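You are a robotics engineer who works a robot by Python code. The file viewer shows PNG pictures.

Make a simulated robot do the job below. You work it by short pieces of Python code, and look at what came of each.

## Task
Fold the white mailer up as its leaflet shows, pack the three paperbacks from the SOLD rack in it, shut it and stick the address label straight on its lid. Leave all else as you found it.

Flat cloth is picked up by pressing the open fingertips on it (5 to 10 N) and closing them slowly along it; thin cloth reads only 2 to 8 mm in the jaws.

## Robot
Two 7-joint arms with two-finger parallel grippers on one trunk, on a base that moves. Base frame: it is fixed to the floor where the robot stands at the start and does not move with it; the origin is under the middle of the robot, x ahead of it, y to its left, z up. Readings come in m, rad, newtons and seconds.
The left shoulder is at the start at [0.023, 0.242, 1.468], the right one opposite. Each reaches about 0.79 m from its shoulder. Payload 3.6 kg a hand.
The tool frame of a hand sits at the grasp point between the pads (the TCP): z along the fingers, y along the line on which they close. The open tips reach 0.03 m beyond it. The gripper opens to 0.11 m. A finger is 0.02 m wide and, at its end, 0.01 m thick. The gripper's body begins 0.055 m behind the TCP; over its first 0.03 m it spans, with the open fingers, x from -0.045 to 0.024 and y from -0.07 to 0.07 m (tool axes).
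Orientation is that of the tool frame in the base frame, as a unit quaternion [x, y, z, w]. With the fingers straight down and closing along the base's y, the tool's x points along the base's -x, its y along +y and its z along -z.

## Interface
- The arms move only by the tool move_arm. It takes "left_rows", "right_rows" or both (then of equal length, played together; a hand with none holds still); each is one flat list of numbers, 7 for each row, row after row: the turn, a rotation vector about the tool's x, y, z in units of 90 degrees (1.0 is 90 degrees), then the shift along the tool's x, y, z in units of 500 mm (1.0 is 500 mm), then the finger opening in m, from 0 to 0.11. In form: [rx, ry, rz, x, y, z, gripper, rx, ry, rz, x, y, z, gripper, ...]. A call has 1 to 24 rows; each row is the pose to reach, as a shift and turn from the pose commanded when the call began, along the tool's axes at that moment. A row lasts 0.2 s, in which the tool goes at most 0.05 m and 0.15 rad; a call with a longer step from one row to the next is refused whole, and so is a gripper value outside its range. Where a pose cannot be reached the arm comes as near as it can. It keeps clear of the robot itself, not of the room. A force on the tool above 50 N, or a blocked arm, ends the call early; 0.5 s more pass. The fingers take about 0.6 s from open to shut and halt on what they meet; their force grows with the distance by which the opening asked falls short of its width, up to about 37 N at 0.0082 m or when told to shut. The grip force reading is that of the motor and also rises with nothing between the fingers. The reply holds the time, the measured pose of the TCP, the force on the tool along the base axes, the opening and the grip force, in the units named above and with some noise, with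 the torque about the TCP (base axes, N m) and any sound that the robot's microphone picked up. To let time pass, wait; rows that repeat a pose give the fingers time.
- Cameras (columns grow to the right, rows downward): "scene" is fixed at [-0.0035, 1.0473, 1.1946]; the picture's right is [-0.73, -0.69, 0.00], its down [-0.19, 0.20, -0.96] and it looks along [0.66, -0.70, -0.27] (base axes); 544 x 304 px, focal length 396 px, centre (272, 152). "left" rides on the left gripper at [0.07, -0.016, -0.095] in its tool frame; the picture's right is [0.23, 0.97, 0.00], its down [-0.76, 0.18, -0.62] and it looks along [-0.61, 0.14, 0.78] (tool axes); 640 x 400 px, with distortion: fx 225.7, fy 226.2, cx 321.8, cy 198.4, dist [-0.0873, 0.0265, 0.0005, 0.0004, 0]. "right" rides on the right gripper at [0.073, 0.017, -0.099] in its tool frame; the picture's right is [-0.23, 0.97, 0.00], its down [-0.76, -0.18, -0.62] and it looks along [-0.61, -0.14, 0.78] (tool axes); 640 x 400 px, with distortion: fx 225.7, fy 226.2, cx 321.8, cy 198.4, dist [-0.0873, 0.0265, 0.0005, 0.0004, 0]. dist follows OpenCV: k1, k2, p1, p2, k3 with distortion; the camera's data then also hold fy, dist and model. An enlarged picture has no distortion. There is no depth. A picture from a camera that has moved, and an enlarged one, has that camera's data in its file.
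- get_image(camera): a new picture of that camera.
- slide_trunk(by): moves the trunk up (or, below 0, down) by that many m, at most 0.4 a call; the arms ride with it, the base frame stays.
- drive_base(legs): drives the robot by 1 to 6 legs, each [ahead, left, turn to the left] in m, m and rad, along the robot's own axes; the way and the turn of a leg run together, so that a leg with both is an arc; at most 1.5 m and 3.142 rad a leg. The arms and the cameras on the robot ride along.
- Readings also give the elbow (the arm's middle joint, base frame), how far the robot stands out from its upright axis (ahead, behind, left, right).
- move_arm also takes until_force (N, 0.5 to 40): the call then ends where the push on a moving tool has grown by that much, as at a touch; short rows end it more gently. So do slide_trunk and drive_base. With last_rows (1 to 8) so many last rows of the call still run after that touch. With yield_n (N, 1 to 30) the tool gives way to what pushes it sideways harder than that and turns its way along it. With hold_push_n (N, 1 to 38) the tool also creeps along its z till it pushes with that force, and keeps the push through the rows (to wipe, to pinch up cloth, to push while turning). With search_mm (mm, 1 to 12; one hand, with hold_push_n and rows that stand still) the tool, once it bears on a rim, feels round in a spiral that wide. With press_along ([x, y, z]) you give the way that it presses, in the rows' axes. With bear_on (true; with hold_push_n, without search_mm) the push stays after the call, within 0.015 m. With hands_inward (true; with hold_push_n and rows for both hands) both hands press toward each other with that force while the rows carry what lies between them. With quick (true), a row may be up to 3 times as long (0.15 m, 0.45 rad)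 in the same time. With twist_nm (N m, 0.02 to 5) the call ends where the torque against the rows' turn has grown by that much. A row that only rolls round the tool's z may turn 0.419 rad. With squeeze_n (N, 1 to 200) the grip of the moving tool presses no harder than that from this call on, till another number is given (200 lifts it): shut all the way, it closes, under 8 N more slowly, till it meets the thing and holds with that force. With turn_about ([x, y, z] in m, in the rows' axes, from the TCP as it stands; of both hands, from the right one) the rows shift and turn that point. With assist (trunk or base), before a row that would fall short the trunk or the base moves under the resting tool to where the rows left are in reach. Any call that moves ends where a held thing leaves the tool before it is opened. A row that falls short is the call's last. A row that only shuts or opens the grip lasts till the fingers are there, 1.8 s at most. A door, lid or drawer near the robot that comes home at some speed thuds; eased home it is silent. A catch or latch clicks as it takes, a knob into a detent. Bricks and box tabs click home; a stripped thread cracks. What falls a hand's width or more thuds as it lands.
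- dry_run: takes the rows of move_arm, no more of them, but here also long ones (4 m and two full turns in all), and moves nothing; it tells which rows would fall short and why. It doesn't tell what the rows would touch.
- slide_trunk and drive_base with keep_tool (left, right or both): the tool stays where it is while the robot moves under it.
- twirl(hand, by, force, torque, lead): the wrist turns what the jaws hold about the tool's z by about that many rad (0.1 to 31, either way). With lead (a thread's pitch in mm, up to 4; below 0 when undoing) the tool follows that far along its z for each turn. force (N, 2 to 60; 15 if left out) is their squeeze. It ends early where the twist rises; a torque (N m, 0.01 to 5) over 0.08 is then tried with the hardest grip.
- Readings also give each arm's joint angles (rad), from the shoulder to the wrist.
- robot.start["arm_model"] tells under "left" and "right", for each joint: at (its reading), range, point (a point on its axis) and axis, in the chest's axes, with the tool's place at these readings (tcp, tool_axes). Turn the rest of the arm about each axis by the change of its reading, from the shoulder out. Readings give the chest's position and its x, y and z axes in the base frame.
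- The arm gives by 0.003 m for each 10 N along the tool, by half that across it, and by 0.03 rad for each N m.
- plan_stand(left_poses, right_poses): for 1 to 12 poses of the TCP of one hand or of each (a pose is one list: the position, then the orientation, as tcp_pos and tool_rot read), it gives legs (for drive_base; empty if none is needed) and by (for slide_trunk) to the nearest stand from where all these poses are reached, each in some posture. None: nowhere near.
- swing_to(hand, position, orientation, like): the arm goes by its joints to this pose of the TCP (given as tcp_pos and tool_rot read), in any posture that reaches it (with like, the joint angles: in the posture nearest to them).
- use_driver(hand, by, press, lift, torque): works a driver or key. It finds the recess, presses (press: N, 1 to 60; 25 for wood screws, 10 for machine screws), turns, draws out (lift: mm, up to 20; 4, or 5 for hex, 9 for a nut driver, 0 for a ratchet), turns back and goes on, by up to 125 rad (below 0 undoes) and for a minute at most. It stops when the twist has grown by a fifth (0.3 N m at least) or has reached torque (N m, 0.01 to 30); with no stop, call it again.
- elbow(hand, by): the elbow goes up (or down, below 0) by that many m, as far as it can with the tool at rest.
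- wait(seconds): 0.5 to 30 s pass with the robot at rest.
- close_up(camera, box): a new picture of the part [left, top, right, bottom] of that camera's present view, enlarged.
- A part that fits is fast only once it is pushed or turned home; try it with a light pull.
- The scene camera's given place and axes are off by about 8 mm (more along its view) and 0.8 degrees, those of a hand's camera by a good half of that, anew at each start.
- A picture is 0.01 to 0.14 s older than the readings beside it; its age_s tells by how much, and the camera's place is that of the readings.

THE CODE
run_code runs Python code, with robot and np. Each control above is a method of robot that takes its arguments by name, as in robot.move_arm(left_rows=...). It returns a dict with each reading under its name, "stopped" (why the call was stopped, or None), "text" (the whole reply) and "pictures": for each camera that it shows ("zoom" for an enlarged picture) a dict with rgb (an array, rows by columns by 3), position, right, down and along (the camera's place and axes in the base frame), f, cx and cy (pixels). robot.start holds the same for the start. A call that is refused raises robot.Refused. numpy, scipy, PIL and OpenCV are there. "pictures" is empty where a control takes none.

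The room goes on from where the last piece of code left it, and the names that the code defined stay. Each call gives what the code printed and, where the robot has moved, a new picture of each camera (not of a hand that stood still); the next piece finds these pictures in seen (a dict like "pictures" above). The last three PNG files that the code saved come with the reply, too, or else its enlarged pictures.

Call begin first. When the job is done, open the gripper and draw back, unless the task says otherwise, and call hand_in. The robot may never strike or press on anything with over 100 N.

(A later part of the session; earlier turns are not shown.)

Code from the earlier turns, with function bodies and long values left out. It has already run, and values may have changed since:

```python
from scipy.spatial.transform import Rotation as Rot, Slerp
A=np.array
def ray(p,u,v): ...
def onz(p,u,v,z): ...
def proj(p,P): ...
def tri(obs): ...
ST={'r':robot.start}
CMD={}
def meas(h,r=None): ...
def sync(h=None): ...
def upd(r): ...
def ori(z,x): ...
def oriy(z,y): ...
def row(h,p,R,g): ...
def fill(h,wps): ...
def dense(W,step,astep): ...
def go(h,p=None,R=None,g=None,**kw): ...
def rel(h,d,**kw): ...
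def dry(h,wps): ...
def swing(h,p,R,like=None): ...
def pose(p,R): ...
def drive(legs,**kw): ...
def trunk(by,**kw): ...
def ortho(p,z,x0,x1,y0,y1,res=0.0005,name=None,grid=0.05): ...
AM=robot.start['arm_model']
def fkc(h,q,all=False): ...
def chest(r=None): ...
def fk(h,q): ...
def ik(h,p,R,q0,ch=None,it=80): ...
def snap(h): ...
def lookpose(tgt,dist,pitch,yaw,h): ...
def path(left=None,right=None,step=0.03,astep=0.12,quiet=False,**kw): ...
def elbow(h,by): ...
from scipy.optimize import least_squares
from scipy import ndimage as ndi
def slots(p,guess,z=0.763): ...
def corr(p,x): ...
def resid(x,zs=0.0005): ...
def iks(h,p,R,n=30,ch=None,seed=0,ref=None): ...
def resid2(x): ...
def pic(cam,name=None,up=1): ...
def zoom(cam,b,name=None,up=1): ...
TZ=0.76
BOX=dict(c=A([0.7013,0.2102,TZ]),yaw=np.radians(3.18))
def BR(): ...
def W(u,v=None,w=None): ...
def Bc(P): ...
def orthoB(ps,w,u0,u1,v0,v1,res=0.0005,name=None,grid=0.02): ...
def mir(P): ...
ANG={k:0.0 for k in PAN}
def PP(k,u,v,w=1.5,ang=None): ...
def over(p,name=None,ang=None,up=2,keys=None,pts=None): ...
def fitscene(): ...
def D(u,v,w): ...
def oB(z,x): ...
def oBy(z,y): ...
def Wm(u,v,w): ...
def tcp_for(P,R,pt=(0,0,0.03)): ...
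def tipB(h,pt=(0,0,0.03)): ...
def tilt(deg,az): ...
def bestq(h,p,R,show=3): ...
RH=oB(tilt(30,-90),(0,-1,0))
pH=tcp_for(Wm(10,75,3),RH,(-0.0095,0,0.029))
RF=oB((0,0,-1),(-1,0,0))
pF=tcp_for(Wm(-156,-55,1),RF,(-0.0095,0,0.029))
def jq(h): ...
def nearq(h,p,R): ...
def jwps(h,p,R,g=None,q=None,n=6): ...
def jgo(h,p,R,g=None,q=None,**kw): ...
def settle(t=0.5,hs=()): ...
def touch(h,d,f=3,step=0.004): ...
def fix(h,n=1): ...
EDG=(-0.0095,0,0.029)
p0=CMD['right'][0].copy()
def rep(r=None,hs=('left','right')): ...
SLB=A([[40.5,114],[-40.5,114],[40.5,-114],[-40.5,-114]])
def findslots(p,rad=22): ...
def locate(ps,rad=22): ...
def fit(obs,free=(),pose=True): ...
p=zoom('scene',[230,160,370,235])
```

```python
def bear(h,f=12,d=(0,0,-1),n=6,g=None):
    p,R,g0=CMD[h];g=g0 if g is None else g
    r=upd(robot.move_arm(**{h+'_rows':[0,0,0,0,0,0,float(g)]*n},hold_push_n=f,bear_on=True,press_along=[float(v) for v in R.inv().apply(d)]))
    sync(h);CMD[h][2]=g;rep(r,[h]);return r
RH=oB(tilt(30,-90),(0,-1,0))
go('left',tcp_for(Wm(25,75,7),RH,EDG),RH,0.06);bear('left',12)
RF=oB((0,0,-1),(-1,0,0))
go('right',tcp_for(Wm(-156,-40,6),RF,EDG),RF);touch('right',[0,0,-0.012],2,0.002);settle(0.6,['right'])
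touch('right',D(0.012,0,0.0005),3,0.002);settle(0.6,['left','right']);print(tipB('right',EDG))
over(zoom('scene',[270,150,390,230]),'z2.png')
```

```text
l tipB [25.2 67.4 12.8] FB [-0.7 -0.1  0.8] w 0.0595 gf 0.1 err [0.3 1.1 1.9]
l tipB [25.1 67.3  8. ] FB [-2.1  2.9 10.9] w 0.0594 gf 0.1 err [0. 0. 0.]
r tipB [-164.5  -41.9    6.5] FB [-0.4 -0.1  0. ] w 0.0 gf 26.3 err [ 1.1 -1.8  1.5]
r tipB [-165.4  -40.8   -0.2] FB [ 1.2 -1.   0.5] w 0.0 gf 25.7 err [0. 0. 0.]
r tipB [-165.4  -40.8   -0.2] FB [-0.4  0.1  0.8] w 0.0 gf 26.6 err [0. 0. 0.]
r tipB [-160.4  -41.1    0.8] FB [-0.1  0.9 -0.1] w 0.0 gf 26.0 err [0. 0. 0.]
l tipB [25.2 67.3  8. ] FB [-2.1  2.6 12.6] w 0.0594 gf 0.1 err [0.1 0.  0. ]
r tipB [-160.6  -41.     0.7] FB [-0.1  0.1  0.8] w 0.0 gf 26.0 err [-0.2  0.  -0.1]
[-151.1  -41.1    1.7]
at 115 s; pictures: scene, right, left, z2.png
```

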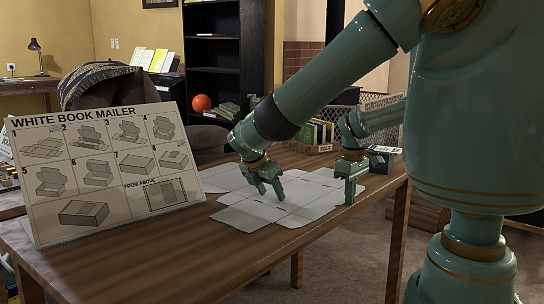

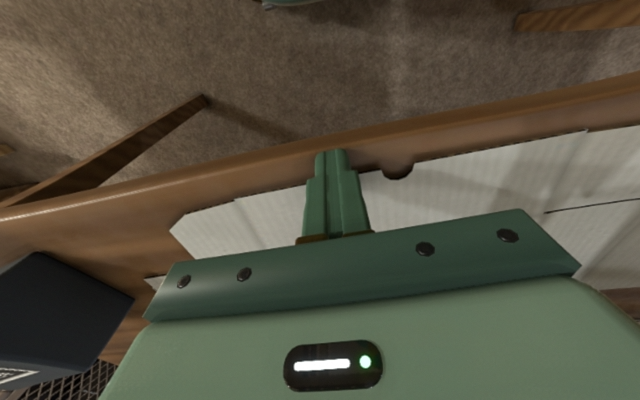

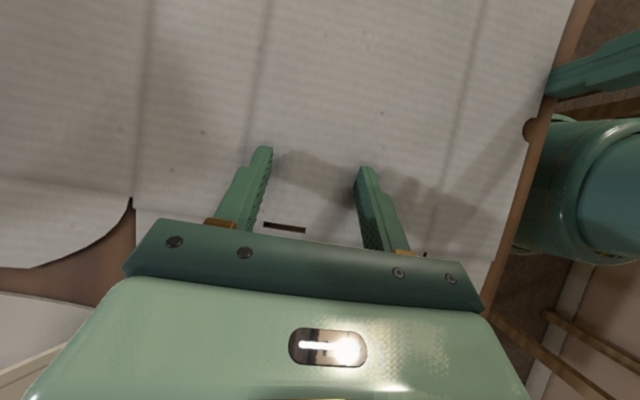

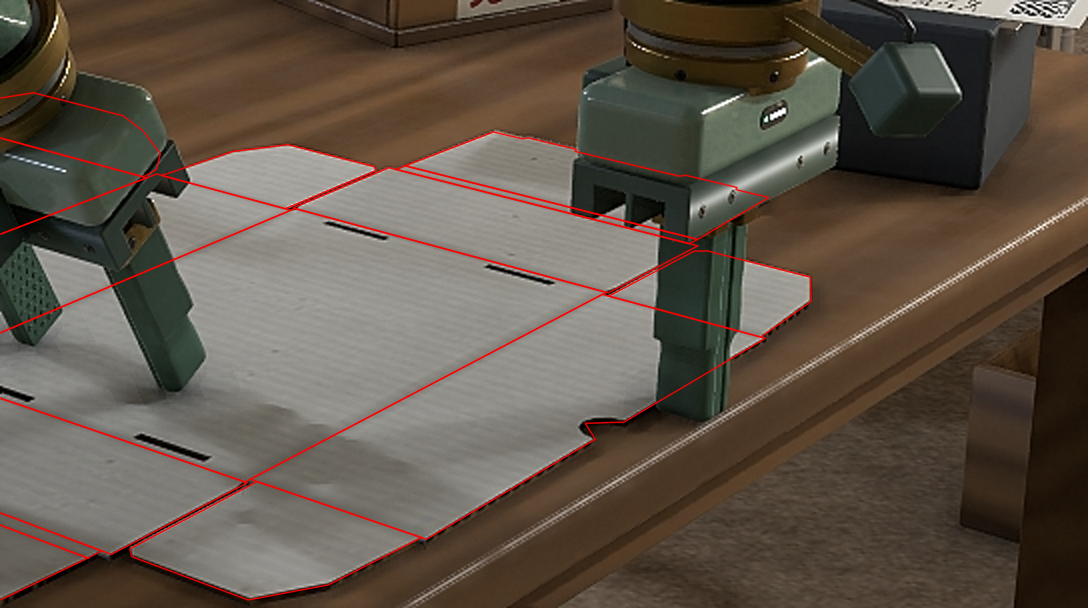

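```python
rel('right',D(0.001,0,0));settle(0.6,['left','right'])
p0=CMD['right'][0].copy()
for a in [5,10,20]:
    t=np.radians(a);go('right',p0+D(0.072*(1-np.cos(t))+0.0003,0,0.072*np.sin(t)),step=0.003,quiet=True);settle(0.6,['left','right'])
over(zoom('scene',[270,150,390,230]),'z2.png',ang={'F':20})
```

```text
r tipB [-160.   -41.2    0.7] FB [-2.8  0.3  0.1] w 0.0 gf 26.2 err [-0.5 -0.2 -0.1]
l tipB [25.3 67.3  8. ] FB [-1.1  1.8 12.3] w 0.0594 gf 0.0 err [0.1 0.  0. ]
r tipB [-159.7  -42.8    0. ] FB [-2.6 -0.3  0.7] w 0.0 gf 26.2 err [-0.1 -1.8 -0.8]
l tipB [25.6 67.2  8. ] FB [-1.5  0.8 11.7] w 0.0594 gf 0.0 err [ 0.4 -0.1  0. ]
r tipB [-157.4  -41.4    7.2] FB [ 0.5 -0.3 -0.4] w 0.0 gf 26.8 err [ 1.5 -0.3  0.1]
l tipB [25.6 67.2  8. ] FB [-0.8  2.6 11. ] w 0.0594 gf 0.0 err [ 0.4 -0.1  0. ]
r tipB [-156.9  -42.3   11.6] FB [-0.1  1.3  0.2] w 0.0 gf 27.0 err [ 1.3 -1.2 -1.7]
l tipB [25.6 67.2  8. ] FB [-0.2  0.9 12.5] w 0.0594 gf 0.0 err [ 0.4 -0.1  0. ]
r tipB [-154.1  -41.2   24.3] FB [ 0.   0.  -0.1] w 0.0 gf 26.6 err [ 0.8 -0.1 -1.1]
at 122 s; pictures: scene, right, z2.png
```

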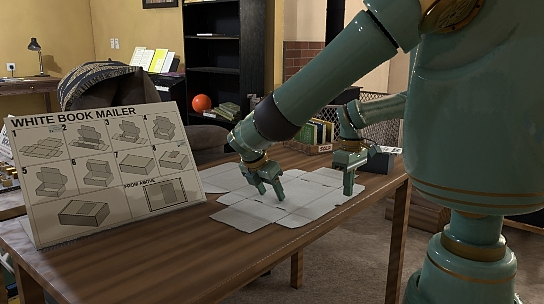

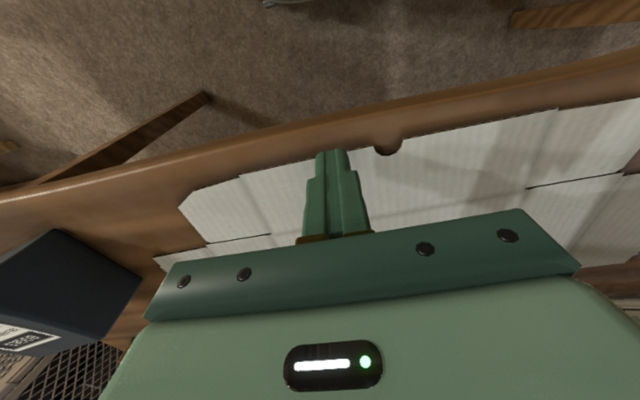

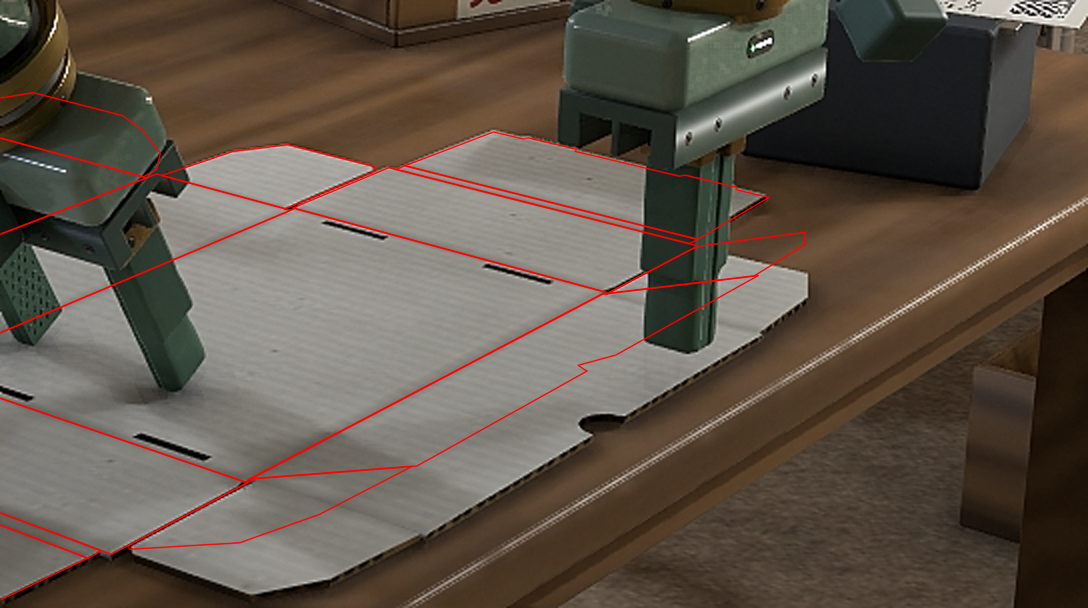

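```python
def pushpath(h,wps,f,d,step=0.002,**kw):
    R=CMD[h][1]
    return path(**{h:wps},step=step,hold_push_n=f,press_along=[float(v) for v in R.inv().apply(d)],**kw)
bear('left',22)
go('right',tcp_for(Wm(-156,-30,6),RF,EDG),RF);touch('right',[0,0,-0.012],2,0.002)
touch('right',D(0.012,0,0.0003),3,0.002)
p0=CMD['right'][0].copy()
pushpath('right',[(p0,)]*4,7,D(1,0,0));rep(hs=['left'])
for k in range(4):
    p0=CMD['right'][0].copy();r=pushpath('right',[(p0+[0,0,0.001],),(p0+[0,0,0.002],)],7,D(1,0,0))
    print(BR().inv().apply(r['right_ft_torque']))
    if BR().inv().apply(r['right_force'])[0]>-2: break
over(zoom('scene',[270,150,390,230]),'z2.png',ang={'F':0})
```

```text
l tipB [25.6 67.2  7.9] FB [-2.5  2.9 22.4] w 0.0594 gf 0.0 err [0. 0. 0.]
r tipB [-165.   -29.     4.4] FB [-0.7  0.1 -0.5] w 0.0 gf 26.2 err [ 0.4  0.8 -0.6]
r tipB [-165.7  -29.8    0.5] FB [ 0.5 -0.9 -0.1] w 0.0 gf 26.5 err [0. 0. 0.]
r tipB [-166.2  -30.     0.7] FB [-0.6  0.2  0.3] w 0.0 gf 27.0 err [0. 0. 0.]
r tipB [-157.7  -30.1    0.6] FB [-2.9 -0.6  0.9] w 0.0 gf 26.5 err [0. 0. 0.]
l tipB [25.7 67.2  7.9] FB [-1.9  1.7 21.3] w 0.0594 gf 0.0 err [0.1 0.  0. ]
r tipB [-157.4  -30.3    1.1] FB [-5.6 -1.1 -0.6] w 0.0 gf 26.2 err [0. 0. 0.]
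[-0.0163  0.1917  0.    ]
r tipB [-158.   -31.5    3.3] FB [-6.2 -1.4 -0.5] w 0.0 gf 26.9 err [0. 0. 0.]
[-0.0285  0.1625 -0.04  ]
r tipB [-157.8  -30.1    5.2] FB [-6.4 -1.8 -1.4] w 0.0 gf 26.0 err [0. 0. 0.]
[-0.0569  0.1845 -0.05  ]
r tipB [-155.3  -30.8    7.8] FB [-0.4  0.4 -0.4] w 0.0 gf 26.4 err [0. 0. 0.]
[-0.0292  0.0121 -0.03  ]
at 130 s; pictures: scene, right, z2.png
```

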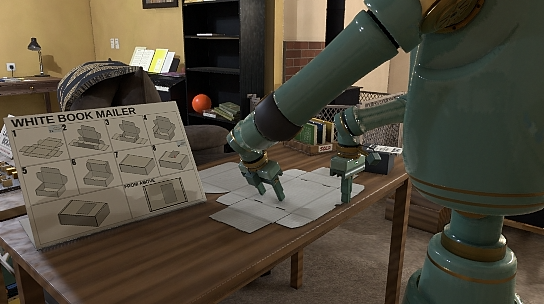

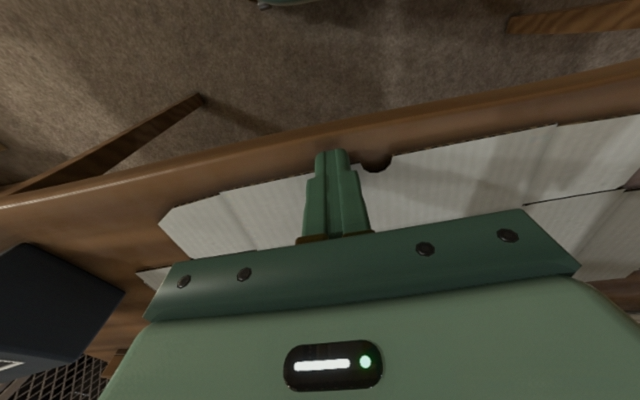

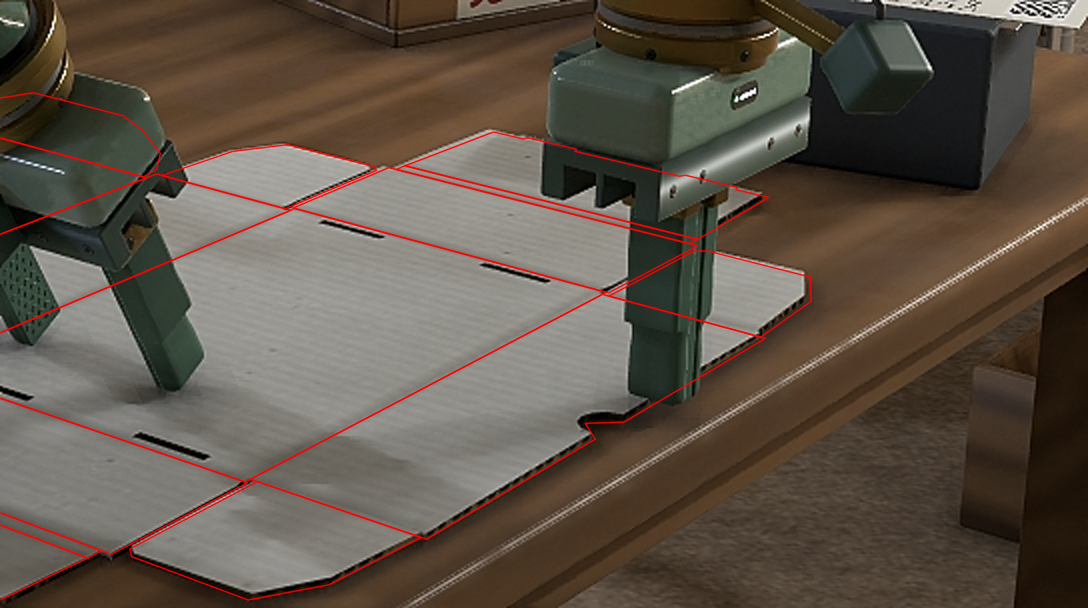

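```python
go('right',tcp_for(Wm(-156,-40,8),RF,EDG),RF,quiet=True);go('right',tcp_for(Wm(-156,-40,5),RF,EDG),RF,quiet=True);touch('right',[0,0,-0.012],2,0.002)
p0=CMD['right'][0].copy()
pushpath('right',[(p0,)]*8,7,D(1,0,0));print(tipB('right',EDG))
p0=CMD['right'][0].copy()
wps=[(p0+D(0.072*(1-np.cos(t))+0.001+0.003*t,0,0.072*np.sin(t)),) for t in np.radians([6,14,22,30,38])]
path(right=wps,step=0.03);settle(0.6,['left','right'])
over(zoom('scene',[270,150,390,230]),'z2.png',ang={'F':38})
```

```text
r tipB [-165.3  -39.9    0.1] FB [0.6 0.5 0.7] w 0.0 gf 26.2 err [0. 0. 0.]
r tipB [-159.3  -39.8    1.5] FB [-8.  -1.2  0.8] w 0.0 gf 26.8 err [0. 0. 0.]
[-149.8  -39.8    2.4]
r tipB [-135.8  -40.5   46.7] FB [-0.1 -1.  -0.9] w 0.0 gf 26.7 err [ 5.  -0.3  0.9]
l tipB [28.1 66.9  7.8] FB [-0.4  1.9 21.9] w 0.0594 gf 0.2 err [ 2.4 -0.1 -0.1]
r tipB [-136.1  -40.5   46.4] FB [-0.6  0.7 -0.1] w 0.0 gf 26.1 err [ 4.7 -0.3  0.6]
at 137 s; pictures: scene, right, z2.png
```

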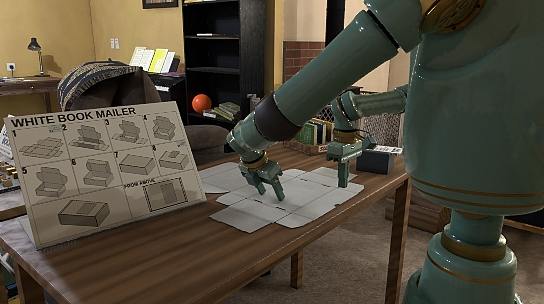

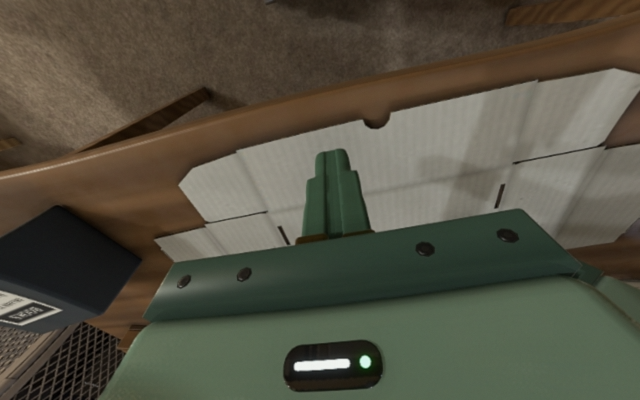

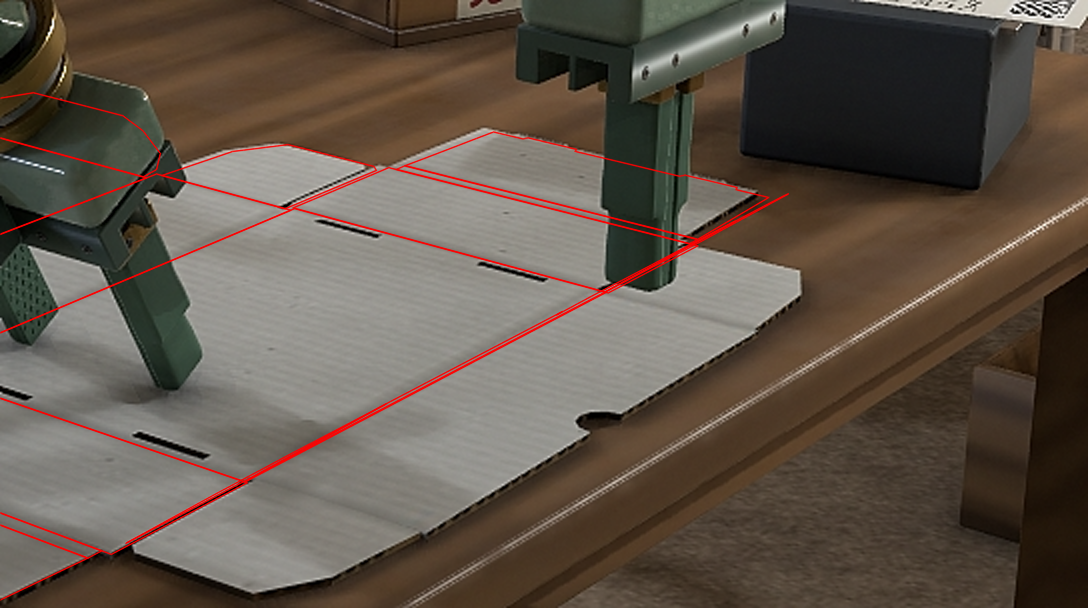

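```python
sync('right');go('right',Wm(-120,-140,190),quiet=True)
p=zoom('scene',[230,160,370,235]);locate([p])
T0=A([0.5386,0.2012,TZ]);TY=np.radians(3.0);TR=Rot.from_euler('z',TY)
def Tc(P): return (TR.inv().apply(A(P)-T0)*1000).round(1)
print('front crease from table edge',Tc(Wm(-77,-117,0)),Tc(Wm(-77,117,0)))
rel('left',[0,0,0.02]);sync('left')
RH2=oB(tilt(15,0),(1,0,0))
jgo('left',tcp_for(Wm(0,10,40),RH2,EDG),RH2,0.105)
go('left',tcp_for(Wm(0,10,7),RH2,EDG),quiet=True);bear('left',7)
d=Tc(Wm(-77,0,0))[0]-8
p0=CMD['left'][0].copy();dR=Rot.from_euler('z',TY-BOX['yaw'])
pushpath('left',[(p0+TR.apply([-d/1000,0,0]),dR*CMD['left'][1])],7,[0,0,-1],step=0.008)
rel('left',[0,0,0.03]);sync('left')
BOX['c']=BOX['c']+TR.apply([-d/1000,0,0]);BOX['yaw']=TY
p=zoom('scene',[250,160,410,250]);locate([p,pic('left')]);over(p,'z0.png')
```

```text
scene {0: array([ 1.3, -0.3]), 1: array([ 1.7, -1.4]), 2: array([ 4.2, -0.1]), 3: array([ 4.7, -1.3])}
BOX [0.71 0.21 0.76] 4.86
front crease from table edge [  98.5 -119.6    0. ] [ 90.9 114.3   0. ]
l tipB [22.3 68.3 18.2] FB [-0.1 -0.4  0.5] w 0.0595 gf 0.0 err [-1.2  0.3 -9.5]
l tipB [11.1  8.3 40.8] FB [-0.4 -0.1 -0.4] w 0.1055 gf 0.1 err [ 1.9 -1.5 -0.7]
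l tipB [10.6  9.1  4.7] FB [-0.6  1.9  7.6] w 0.1055 gf 0.0 err [0. 0. 0.]
l tipB [-75.2  11.5   5.6] FB [3. 0. 6.] w 0.1054 gf 0.1 err [0. 0. 0.]
l tipB [-75.8  12.5  32.6] FB [0.6 0.3 1.1] w 0.1055 gf 0.1 err [-0.5  0.9 -3. ]
scene {0: array([-13.7,   8.6])}
left {0: array([-16. ,   8.9])}
not located
at 153 s; pictures: scene, right, left, z0.png
```

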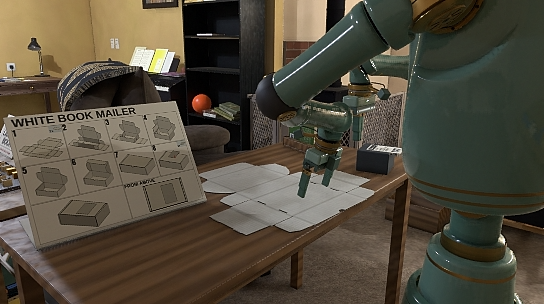

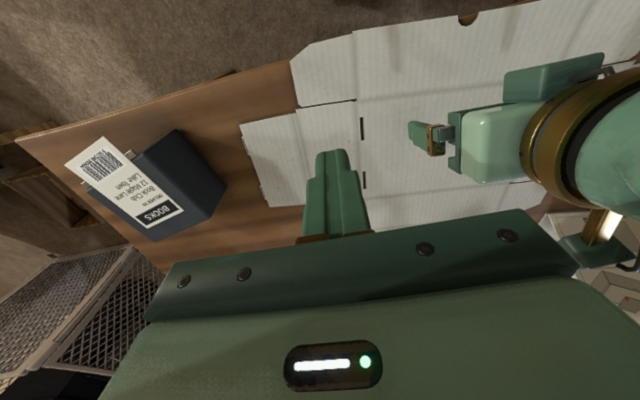

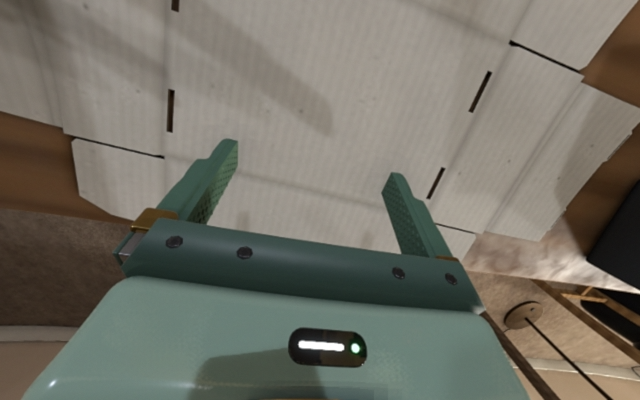

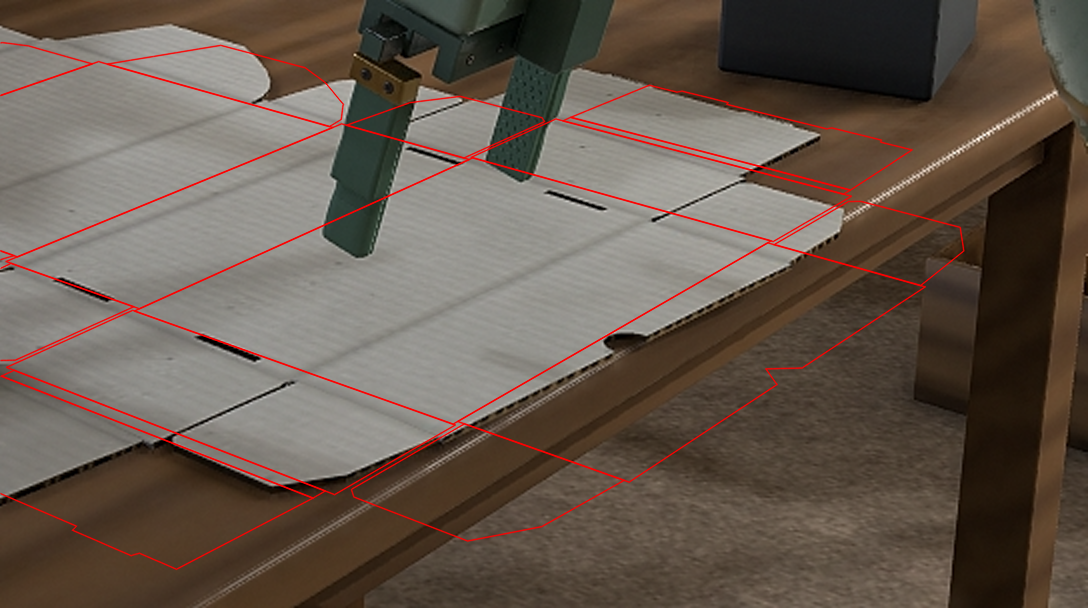

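```python
BOX['c']=W(0.066,0.008,0);p=zoom('scene',[230,160,390,240]);locate([p,pic('left')]);print(Tc(Wm(-77,0,0)))
RV=oB((0,0,-1),(1,0,0))
go('left',Wm(0,10,36),RV,quiet=True);bear('left',5)
p0=CMD['left'][0].copy()
pushpath('left',[(p0+TR.apply([-0.02,0,0]),)],5,[0,0,-1],step=0.005)
locate([zoom('scene',[230,160,390,240]),pic('left')],28);print(Tc(Wm(-77,0,0)))
```

```text
scene {0: array([ 0.2, -4.5]), 1: array([1.2, 0.7]), 2: array([-14.4,  -4. ]), 3: array([-13.7,   1.2])}
left {1: array([-1.1,  0.9]), 2: array([-17.2,  -4.3]), 3: array([-16.6,   2.1])}
BOX [0.6813 0.215  0.76  ] -0.92
[66.4 11.5  0. ]
l tipB [1.2 8.8 2.2] FB [-0.6  1.2  6.1] w 0.1054 gf 0.2 err [0. 0. 0.]
l tipB [-19.3   6.9   3.2] FB [2.4 1.3 8.7] w 0.1054 gf 0.0 err [0. 0. 0.]
scene {0: array([-6.8, -0.7]), 1: array([-6.2, -1.2]), 3: array([-5.3, -1.1])}
left {0: array([-8.7, -0.6]), 2: array([-7.7, -0.3])}
BOX [0.6745 0.2143 0.76  ] -0.71
[59.5 10.9  0. ]
at 156 s; pictures: scene, left, 228_zoom.png, 233_zoom.png
```

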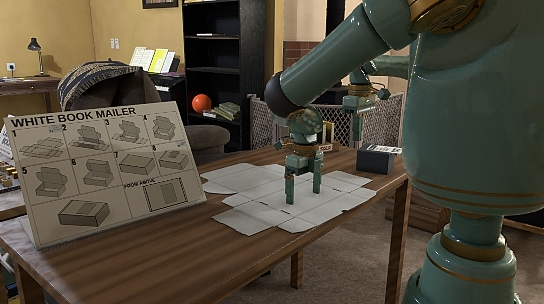

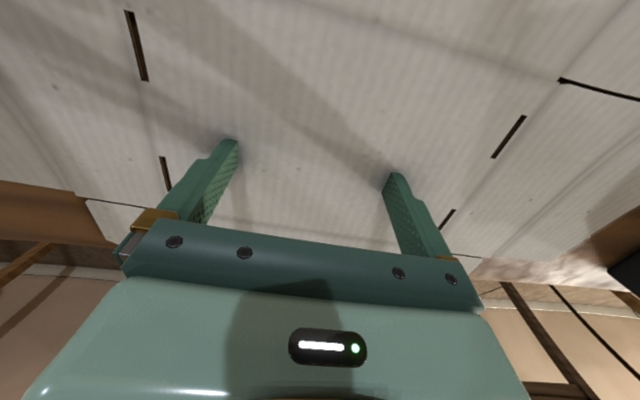

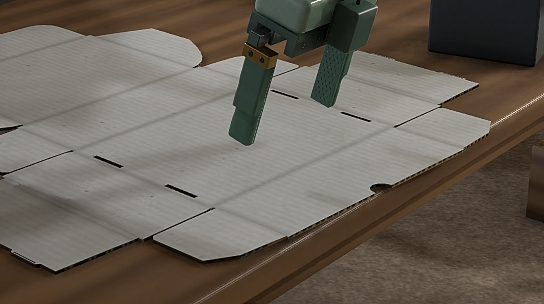

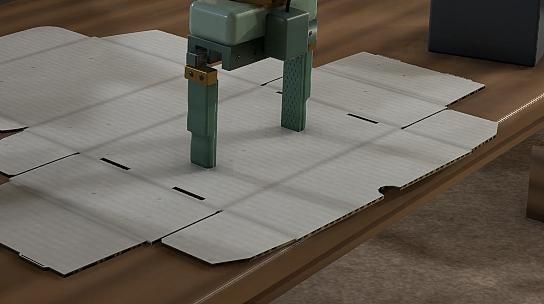

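```python
def free(h,d=(0,0,0.03)):
    rel(h,d,quiet=True);settle(0.5);sync(h)
free('left',(0,0,0.06))
def Wt(u,v,w): return T0+TR.apply(A([u,v,w])/1000)
RT=ori([0,0,-1],TR.apply([-1,0,0]));PX=(0.0095,0,0.03)
aL=Wm(73+7,235,0);aR=Wm(73+7,-235,0);print(aL,aR,Tc(aL),Tc(aR))
jgo('left',Wm(20,160,130),RT,0.0);jgo('left',tcp_for(aL+[0,0,0.03],RT,PX),RT)
jgo('right',tcp_for(aR+[0,0,0.10],RT,PX),RT,0.0)
path(left=[(tcp_for(aL+[0,0,0.007],RT,PX),)],right=[(tcp_for(aR+[0,0,0.007],RT,PX),)])
for h in ['left','right']: touch(h,[0,0,-0.012],2,0.002)
over(zoom('scene',[190,130,400,250]),'z0.png')
```

```text
[0.7574 0.4483 0.76  ] [ 0.7515 -0.0217  0.76  ] [231.4 235.3   0. ] [ 201.  -233.7    0. ]
l tipB [ 19.9 159.5 100.4] FB [ 0.1 -0.5  0.7] w 0.0001 gf 26.8 err [ 0.  -0.5  0.4]
l tipB [ 89.7 236.7  29.7] FB [-0.5 -0.3  0.1] w 0.0001 gf 26.8 err [ 0.4  1.2 -0.3]
r tipB [  88.9 -233.9   96.6] FB [-0.3 -0.1 -0.1] w 0.0 gf 26.6 err [-0.4  0.5 -3.4]
l tipB [ 88.2 235.8   7.2] FB [-0.2 -0.1  0.4] w 0.0001 gf 26.2 err [-1.1  0.3  0.2]
r tipB [  89.6 -231.9    6.3] FB [ 0.9 -0.1  0. ] w 0.0 gf 26.1 err [ 0.1  2.5 -0.7]
l tipB [ 89.1 233.6   0.2] FB [ 0.  -0.5  1.5] w 0.0001 gf 26.7 err [0. 0. 0.]
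r tipB [  88.9 -232.6   -0.3] FB [-1.  -0.3  2.1] w 0.0 gf 26.3 err [0. 0. 0.]
at 172 s; pictures: scene, right, left, z0.png
```

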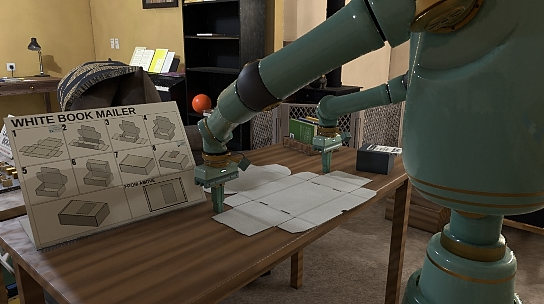

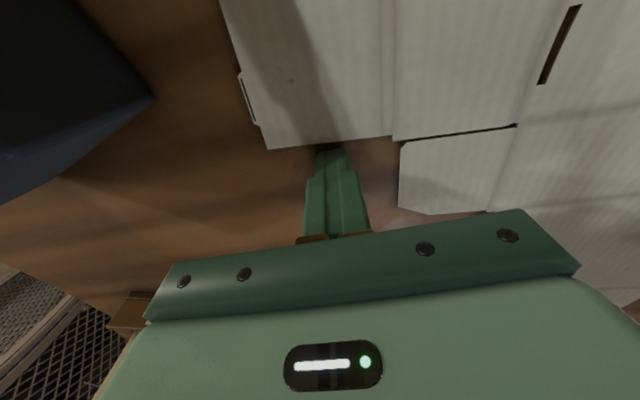

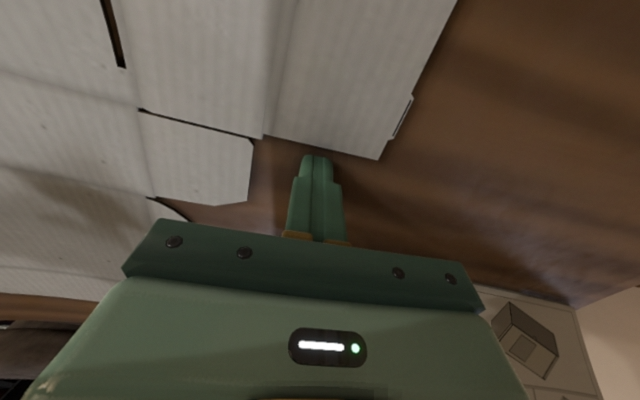

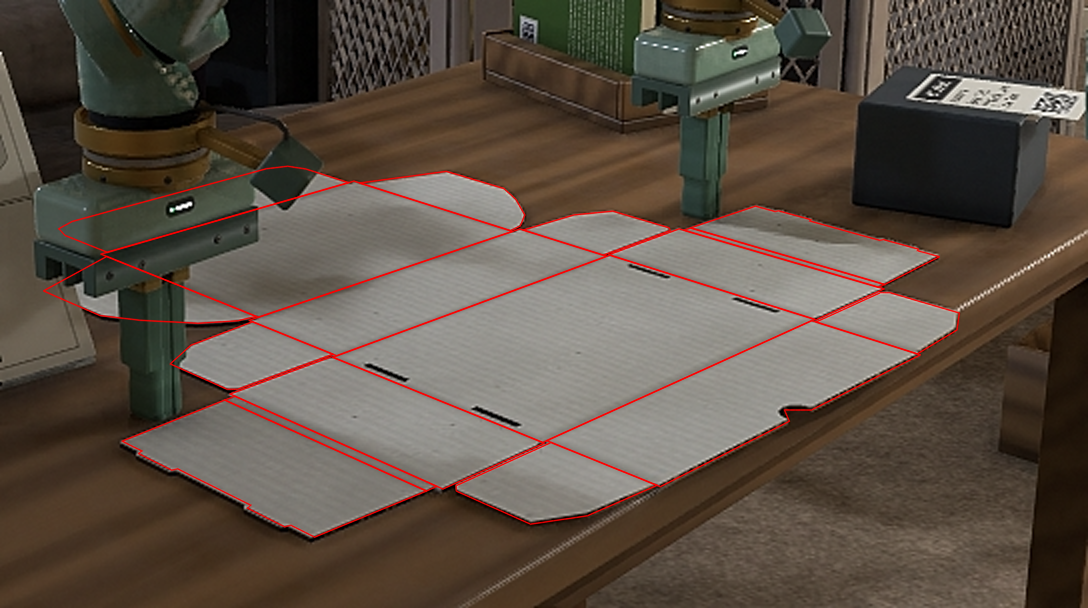

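```python
zL=CMD['left'][0][2]+0.0007;zR=CMD['right'][0][2]+0.001
def at(P,z): P=A(P).copy();P[2]=z;return P
path(left=[(at(CMD['left'][0],zL),),(at(tcp_for(Wt(158,235,0),RT,PX),zL),)],right=[(at(CMD['right'][0],zR),),(at(tcp_for(Wt(158,-230,0),RT,PX),zR),)],step=0.006)
path(left=[(CMD['left'][0]+[0.004,0,0.004],),(CMD['left'][0]+[0.0,0,0.13],)],right=[(CMD['right'][0]+[0.004,0,0.004],),(CMD['right'][0]+[0.0,0,0.13],)])
settle();sync()
BOX['c']=Wt(85,3,0);BOX['yaw']=TY
p=zoom('scene',[230,160,410,250]);locate([p]);over(p,'z0.png');print(Tc(Wm(-77,0,0)))
```

```text
l tipB [ 16.  231.4   0.7] FB [0.4 0.2 0.1] w 0.0001 gf 27.3 err [-0.1  1.  -0.2]
r tipB [  45.9 -232.5    0.6] FB [ 0.7 -0.4  0.7] w 0.0 gf 26.1 err [-0.5  0.9 -0.1]
l tipB [ 17.8 230.8 129.4] FB [ 0.4  0.  -0.5] w 0.0001 gf 26.9 err [ 1.6  0.4 -1.5]
r tipB [  45.3 -233.   131.8] FB [-0.8 -0.1 -0.2] w 0.0 gf 26.2 err [-1.1  0.4  1.1]
scene {0: array([0.9, 0.1]), 1: array([1.3, 0.2]), 2: array([0.9, 0.2]), 3: array([1.1, 0.3])}
BOX [0.6244 0.2089 0.76  ] 2.97
[9.  3.2 0. ]
at 177 s; pictures: scene, right, left, z0.png
```

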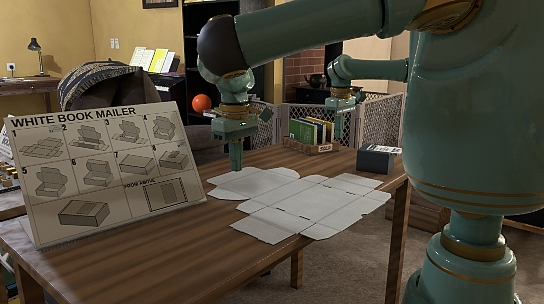

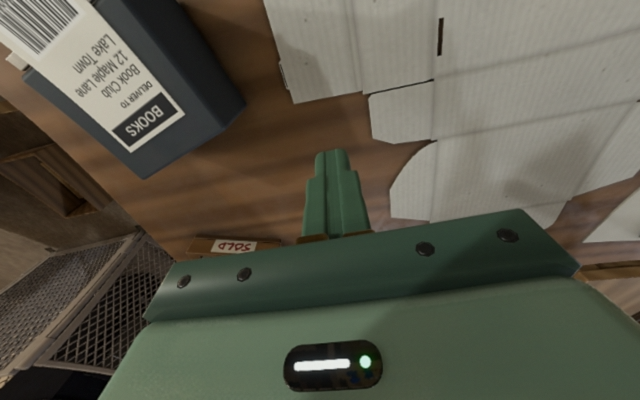

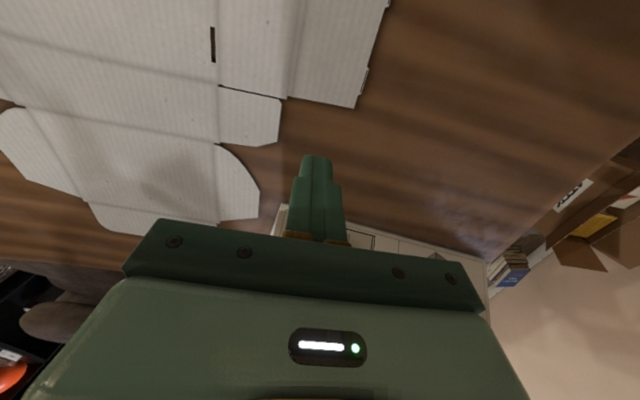

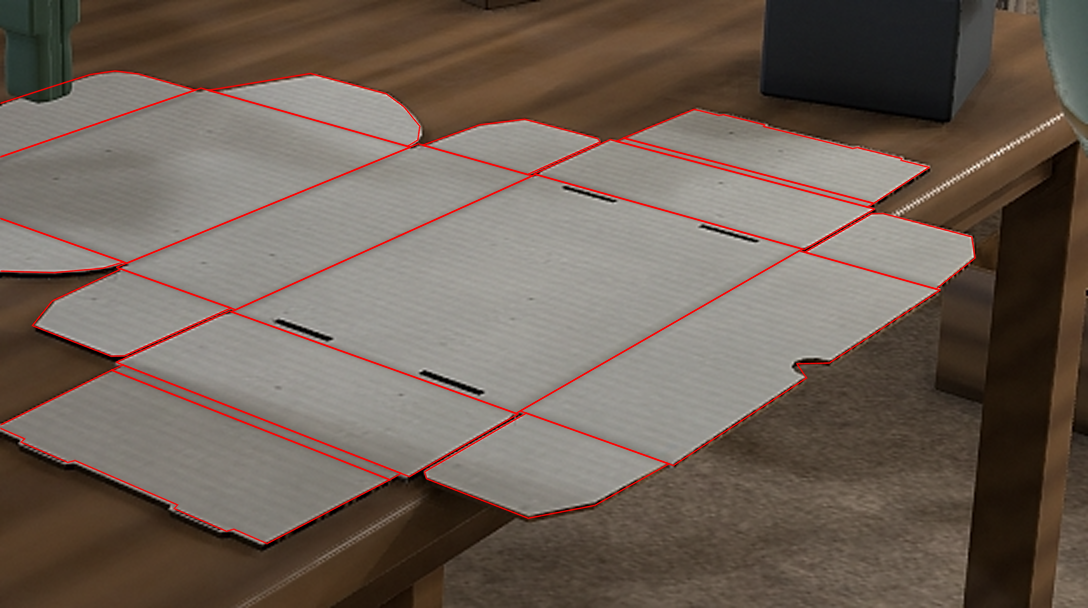

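```python
path(left=[(CMD['left'][0]+[0.04,-0.05,0.03],)],right=[(CMD['right'][0]+[0.04,0.02,0.03],)],quiet=True)
drive([[-0.13,0.03,0]])
UP=(0.0095,0,0.03)
def Rfront(pitch): return oB(tilt(90-pitch,0),(0.3,0,1))
def fpose(th,r=50,v=-45):
    t=np.radians(th);R=Rfront(np.clip(th-45,20,60))
    return tcp_for(Wm(-77-r*np.cos(t)-1.5*np.sin(t),v,1.5+r*np.sin(t)-1.5*np.cos(t)),R,UP),R
for th in [-20,40,125]: bestq('right',*fpose(th),show=1)
RH=oB(tilt(30,-90),(0,-1,0));bestq('left',tcp_for(Wm(25,75,7),RH,EDG),RH,show=1)
print(jq('left'),jq('right'))
```

```text
l tipB [ -7.4 218.4 159. ] FB [ 0.4 -0.1 -0.3] w 0.0001 gf 26.9 err [0. 0. 0.]
r tipB [  -5.2 -179.6  157.9] FB [ 0.3  0.1 -0.7] w 0.0 gf 25.9 err [0. 0. 0.]
[0.0887, 0.2225, 0.004] [0.591, 0.305, 0.468, 0.443] [0.1226, 0.2218, 1.2702]
   0.68 [ 0.41  0.3  -1.57  1.31 -0.6  -1.42 -0.72] [ 0.24 -0.08  0.98]
   0.67 [ 0.43  0.38 -1.54  1.55 -0.5  -1.48 -0.86] [ 0.25 -0.11  0.99]
   0.68 [ 0.82  0.37 -1.43  1.61  0.72 -1.5  -1.4 ] [ 0.35 -0.11  1.05]
   0.99 [ 0.95  0.12 -1.02  0.6   1.7  -1.22  2.14] [0.39 0.48 1.08]
[ 1.361  0.628 -1.539  1.475  1.868 -1.691  1.424] [ 1.138  0.492 -1.136  1.34   1.745 -1.984  1.335]
at 180 s; pictures: scene, right, left
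```

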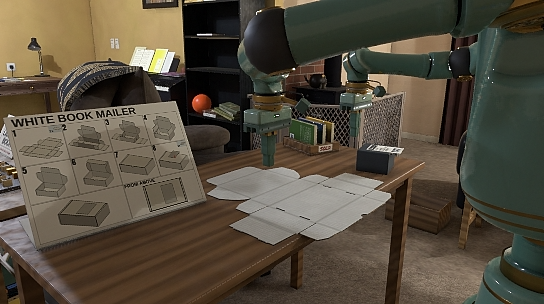

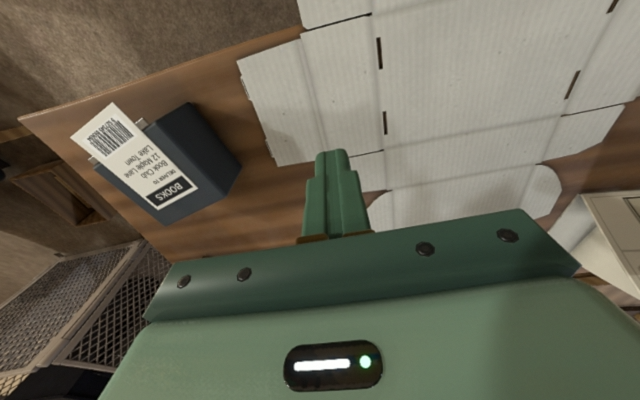

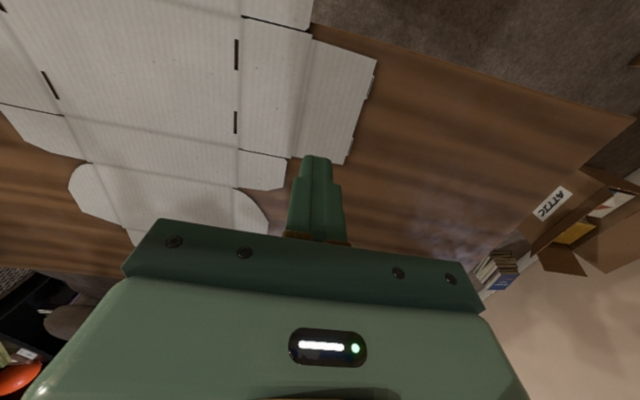

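```python
trunk(-0.04,keep_tool='both')
def hold(h,u,v,R,g,f=14,pt=EDG,up=60):
    jgo(h,tcp_for(Wm(u,v,up),R,pt),R,g,quiet=True)
    go(h,tcp_for(Wm(u,v,7),R,pt),quiet=True);return bear(h,f,n=7)
hold('left',25,75,RH,0.06,16)
p,R=fpose(-20)
jgo('right',Wm(-130,-120,170),Rfront(60),0.0)
jgo('right',Wm(-215,-60,60),Rfront(25),0.0)
path(right=[(p+D(-0.035,0,-0.005),R),(p,R)]);settle(0.8,['left','right'])
over(zoom('scene',[230,130,460,260]),'z0.png');print(jq('right'))
```

```text
l tipB [ -9.4 218.3 159.4] FB [-0.9 -0.2  0.1] w 0.0001 gf 26.6 err [0. 0. 0.]
r tipB [  -6.5 -179.   160.6] FB [-1.  -1.  -0.6] w 0.0 gf 26.6 err [0. 0. 0.]
[-0.345, 0.418] [0.589, 0.305, 0.48, 0.456] [0.1289, 0.2217, 1.2324] [[0.9939, 0.0002, -0.1102], [-0.0002, 1.0, 0.0], [0.1102, 0.0, 0.9939]]
l tipB [23.8 65.4  7.7] FB [-1.3  1.3 14.4] w 0.0601 gf 1.0 err [0. 0. 0.]
r tipB [-115.5 -120.1  143. ] FB [0.1 1.3 0.1] w 0.0 gf 26.5 err [-0.5 -0.2 -1. ]
r tipB [-186.7  -60.    46.7] FB [ 0.2 -0.4  0.8] w 0.0 gf 26.7 err [ 1.   0.1 -0.7]
r tipB [-125.9  -43.4  -26.7] FB [ 0.2 -0.3  0.9] w 0.0 gf 26.2 err [ 0.7  1.5 -0.8]
l tipB [23.8 65.4  7.7] FB [-0.5  1.3 15.8] w 0.0601 gf 0.4 err [0. 0. 0.]
r tipB [-126.4  -43.5  -26.6] FB [-0.2  0.1  0.2] w 0.0 gf 26.5 err [ 0.2  1.3 -0.7]
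[ 0.731  0.307 -1.984  1.522 -0.136 -1.792 -0.487]
at 197 s; pictures: scene, right, left, z0.png
```

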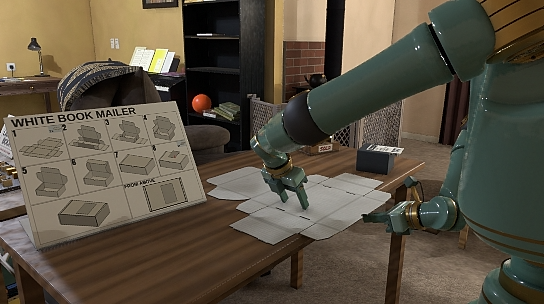

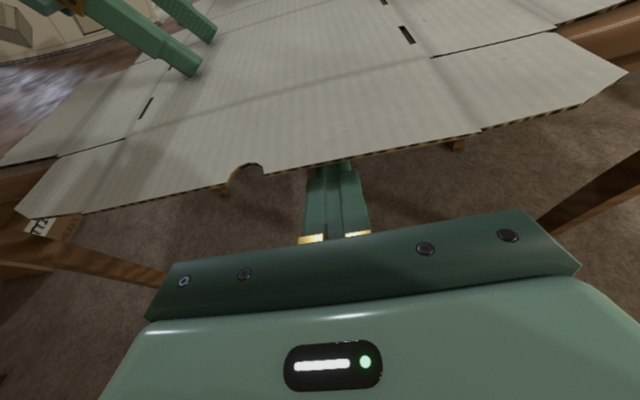

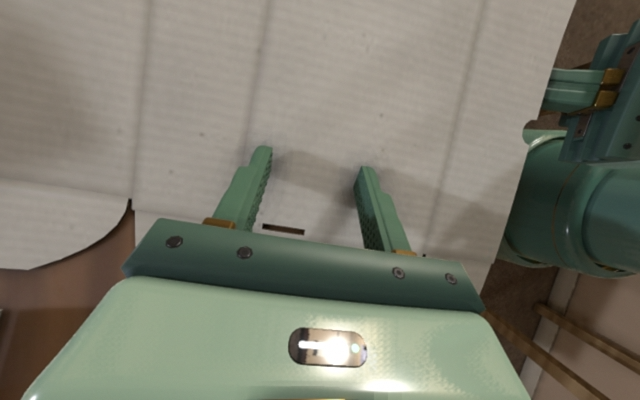

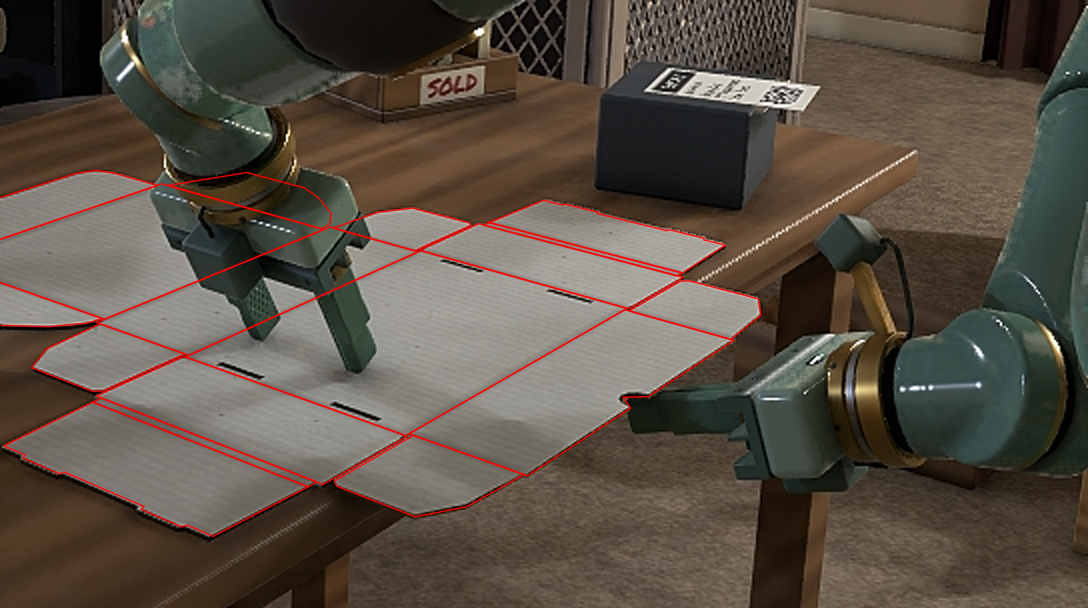

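```python
def FB(h,t=1.5):
    r=settle(t);return BR().inv().apply(r[h+'_force']).round(2)
print(FB('right',3))
prev=-20
for th in [10,30,60,90]:
    path(right=[fpose(a) for a in np.linspace(prev,th,5)[1:]],quiet=True);prev=th
    print(th,FB('right',2),FB('left',0.5),tipB('right',UP))
over(zoom('scene',[230,130,460,260]),'z0.png',ang={'F':90})
path(right=[fpose(a) for a in [70,50,30]],quiet=True);settle(1)
PF=zoom('scene',[270,160,410,250]);over(PF,'z1.png',ang={'F':60})
```

```text
[1.01 0.25 0.9 ]
10 [-0.25 -0.99 -3.1 ] [-0.95  0.95 15.8 ] [-126.   -44.6    7.7]
30 [-3.01 -2.05 -5.7 ] [-0.48  0.43 15.5 ] [-122.4  -45.9   22.7]
60 [-3.33 -0.53 -2.3 ] [ 4.72 -3.55 15.7 ] [-103.5  -45.2   43.5]
90 [-4.43 -0.37 -1.  ] [ 4.44 -3.23 16.  ] [-79.  -44.7  52.1]
at 218 s; pictures: scene, right, z0.png, z1.png
```

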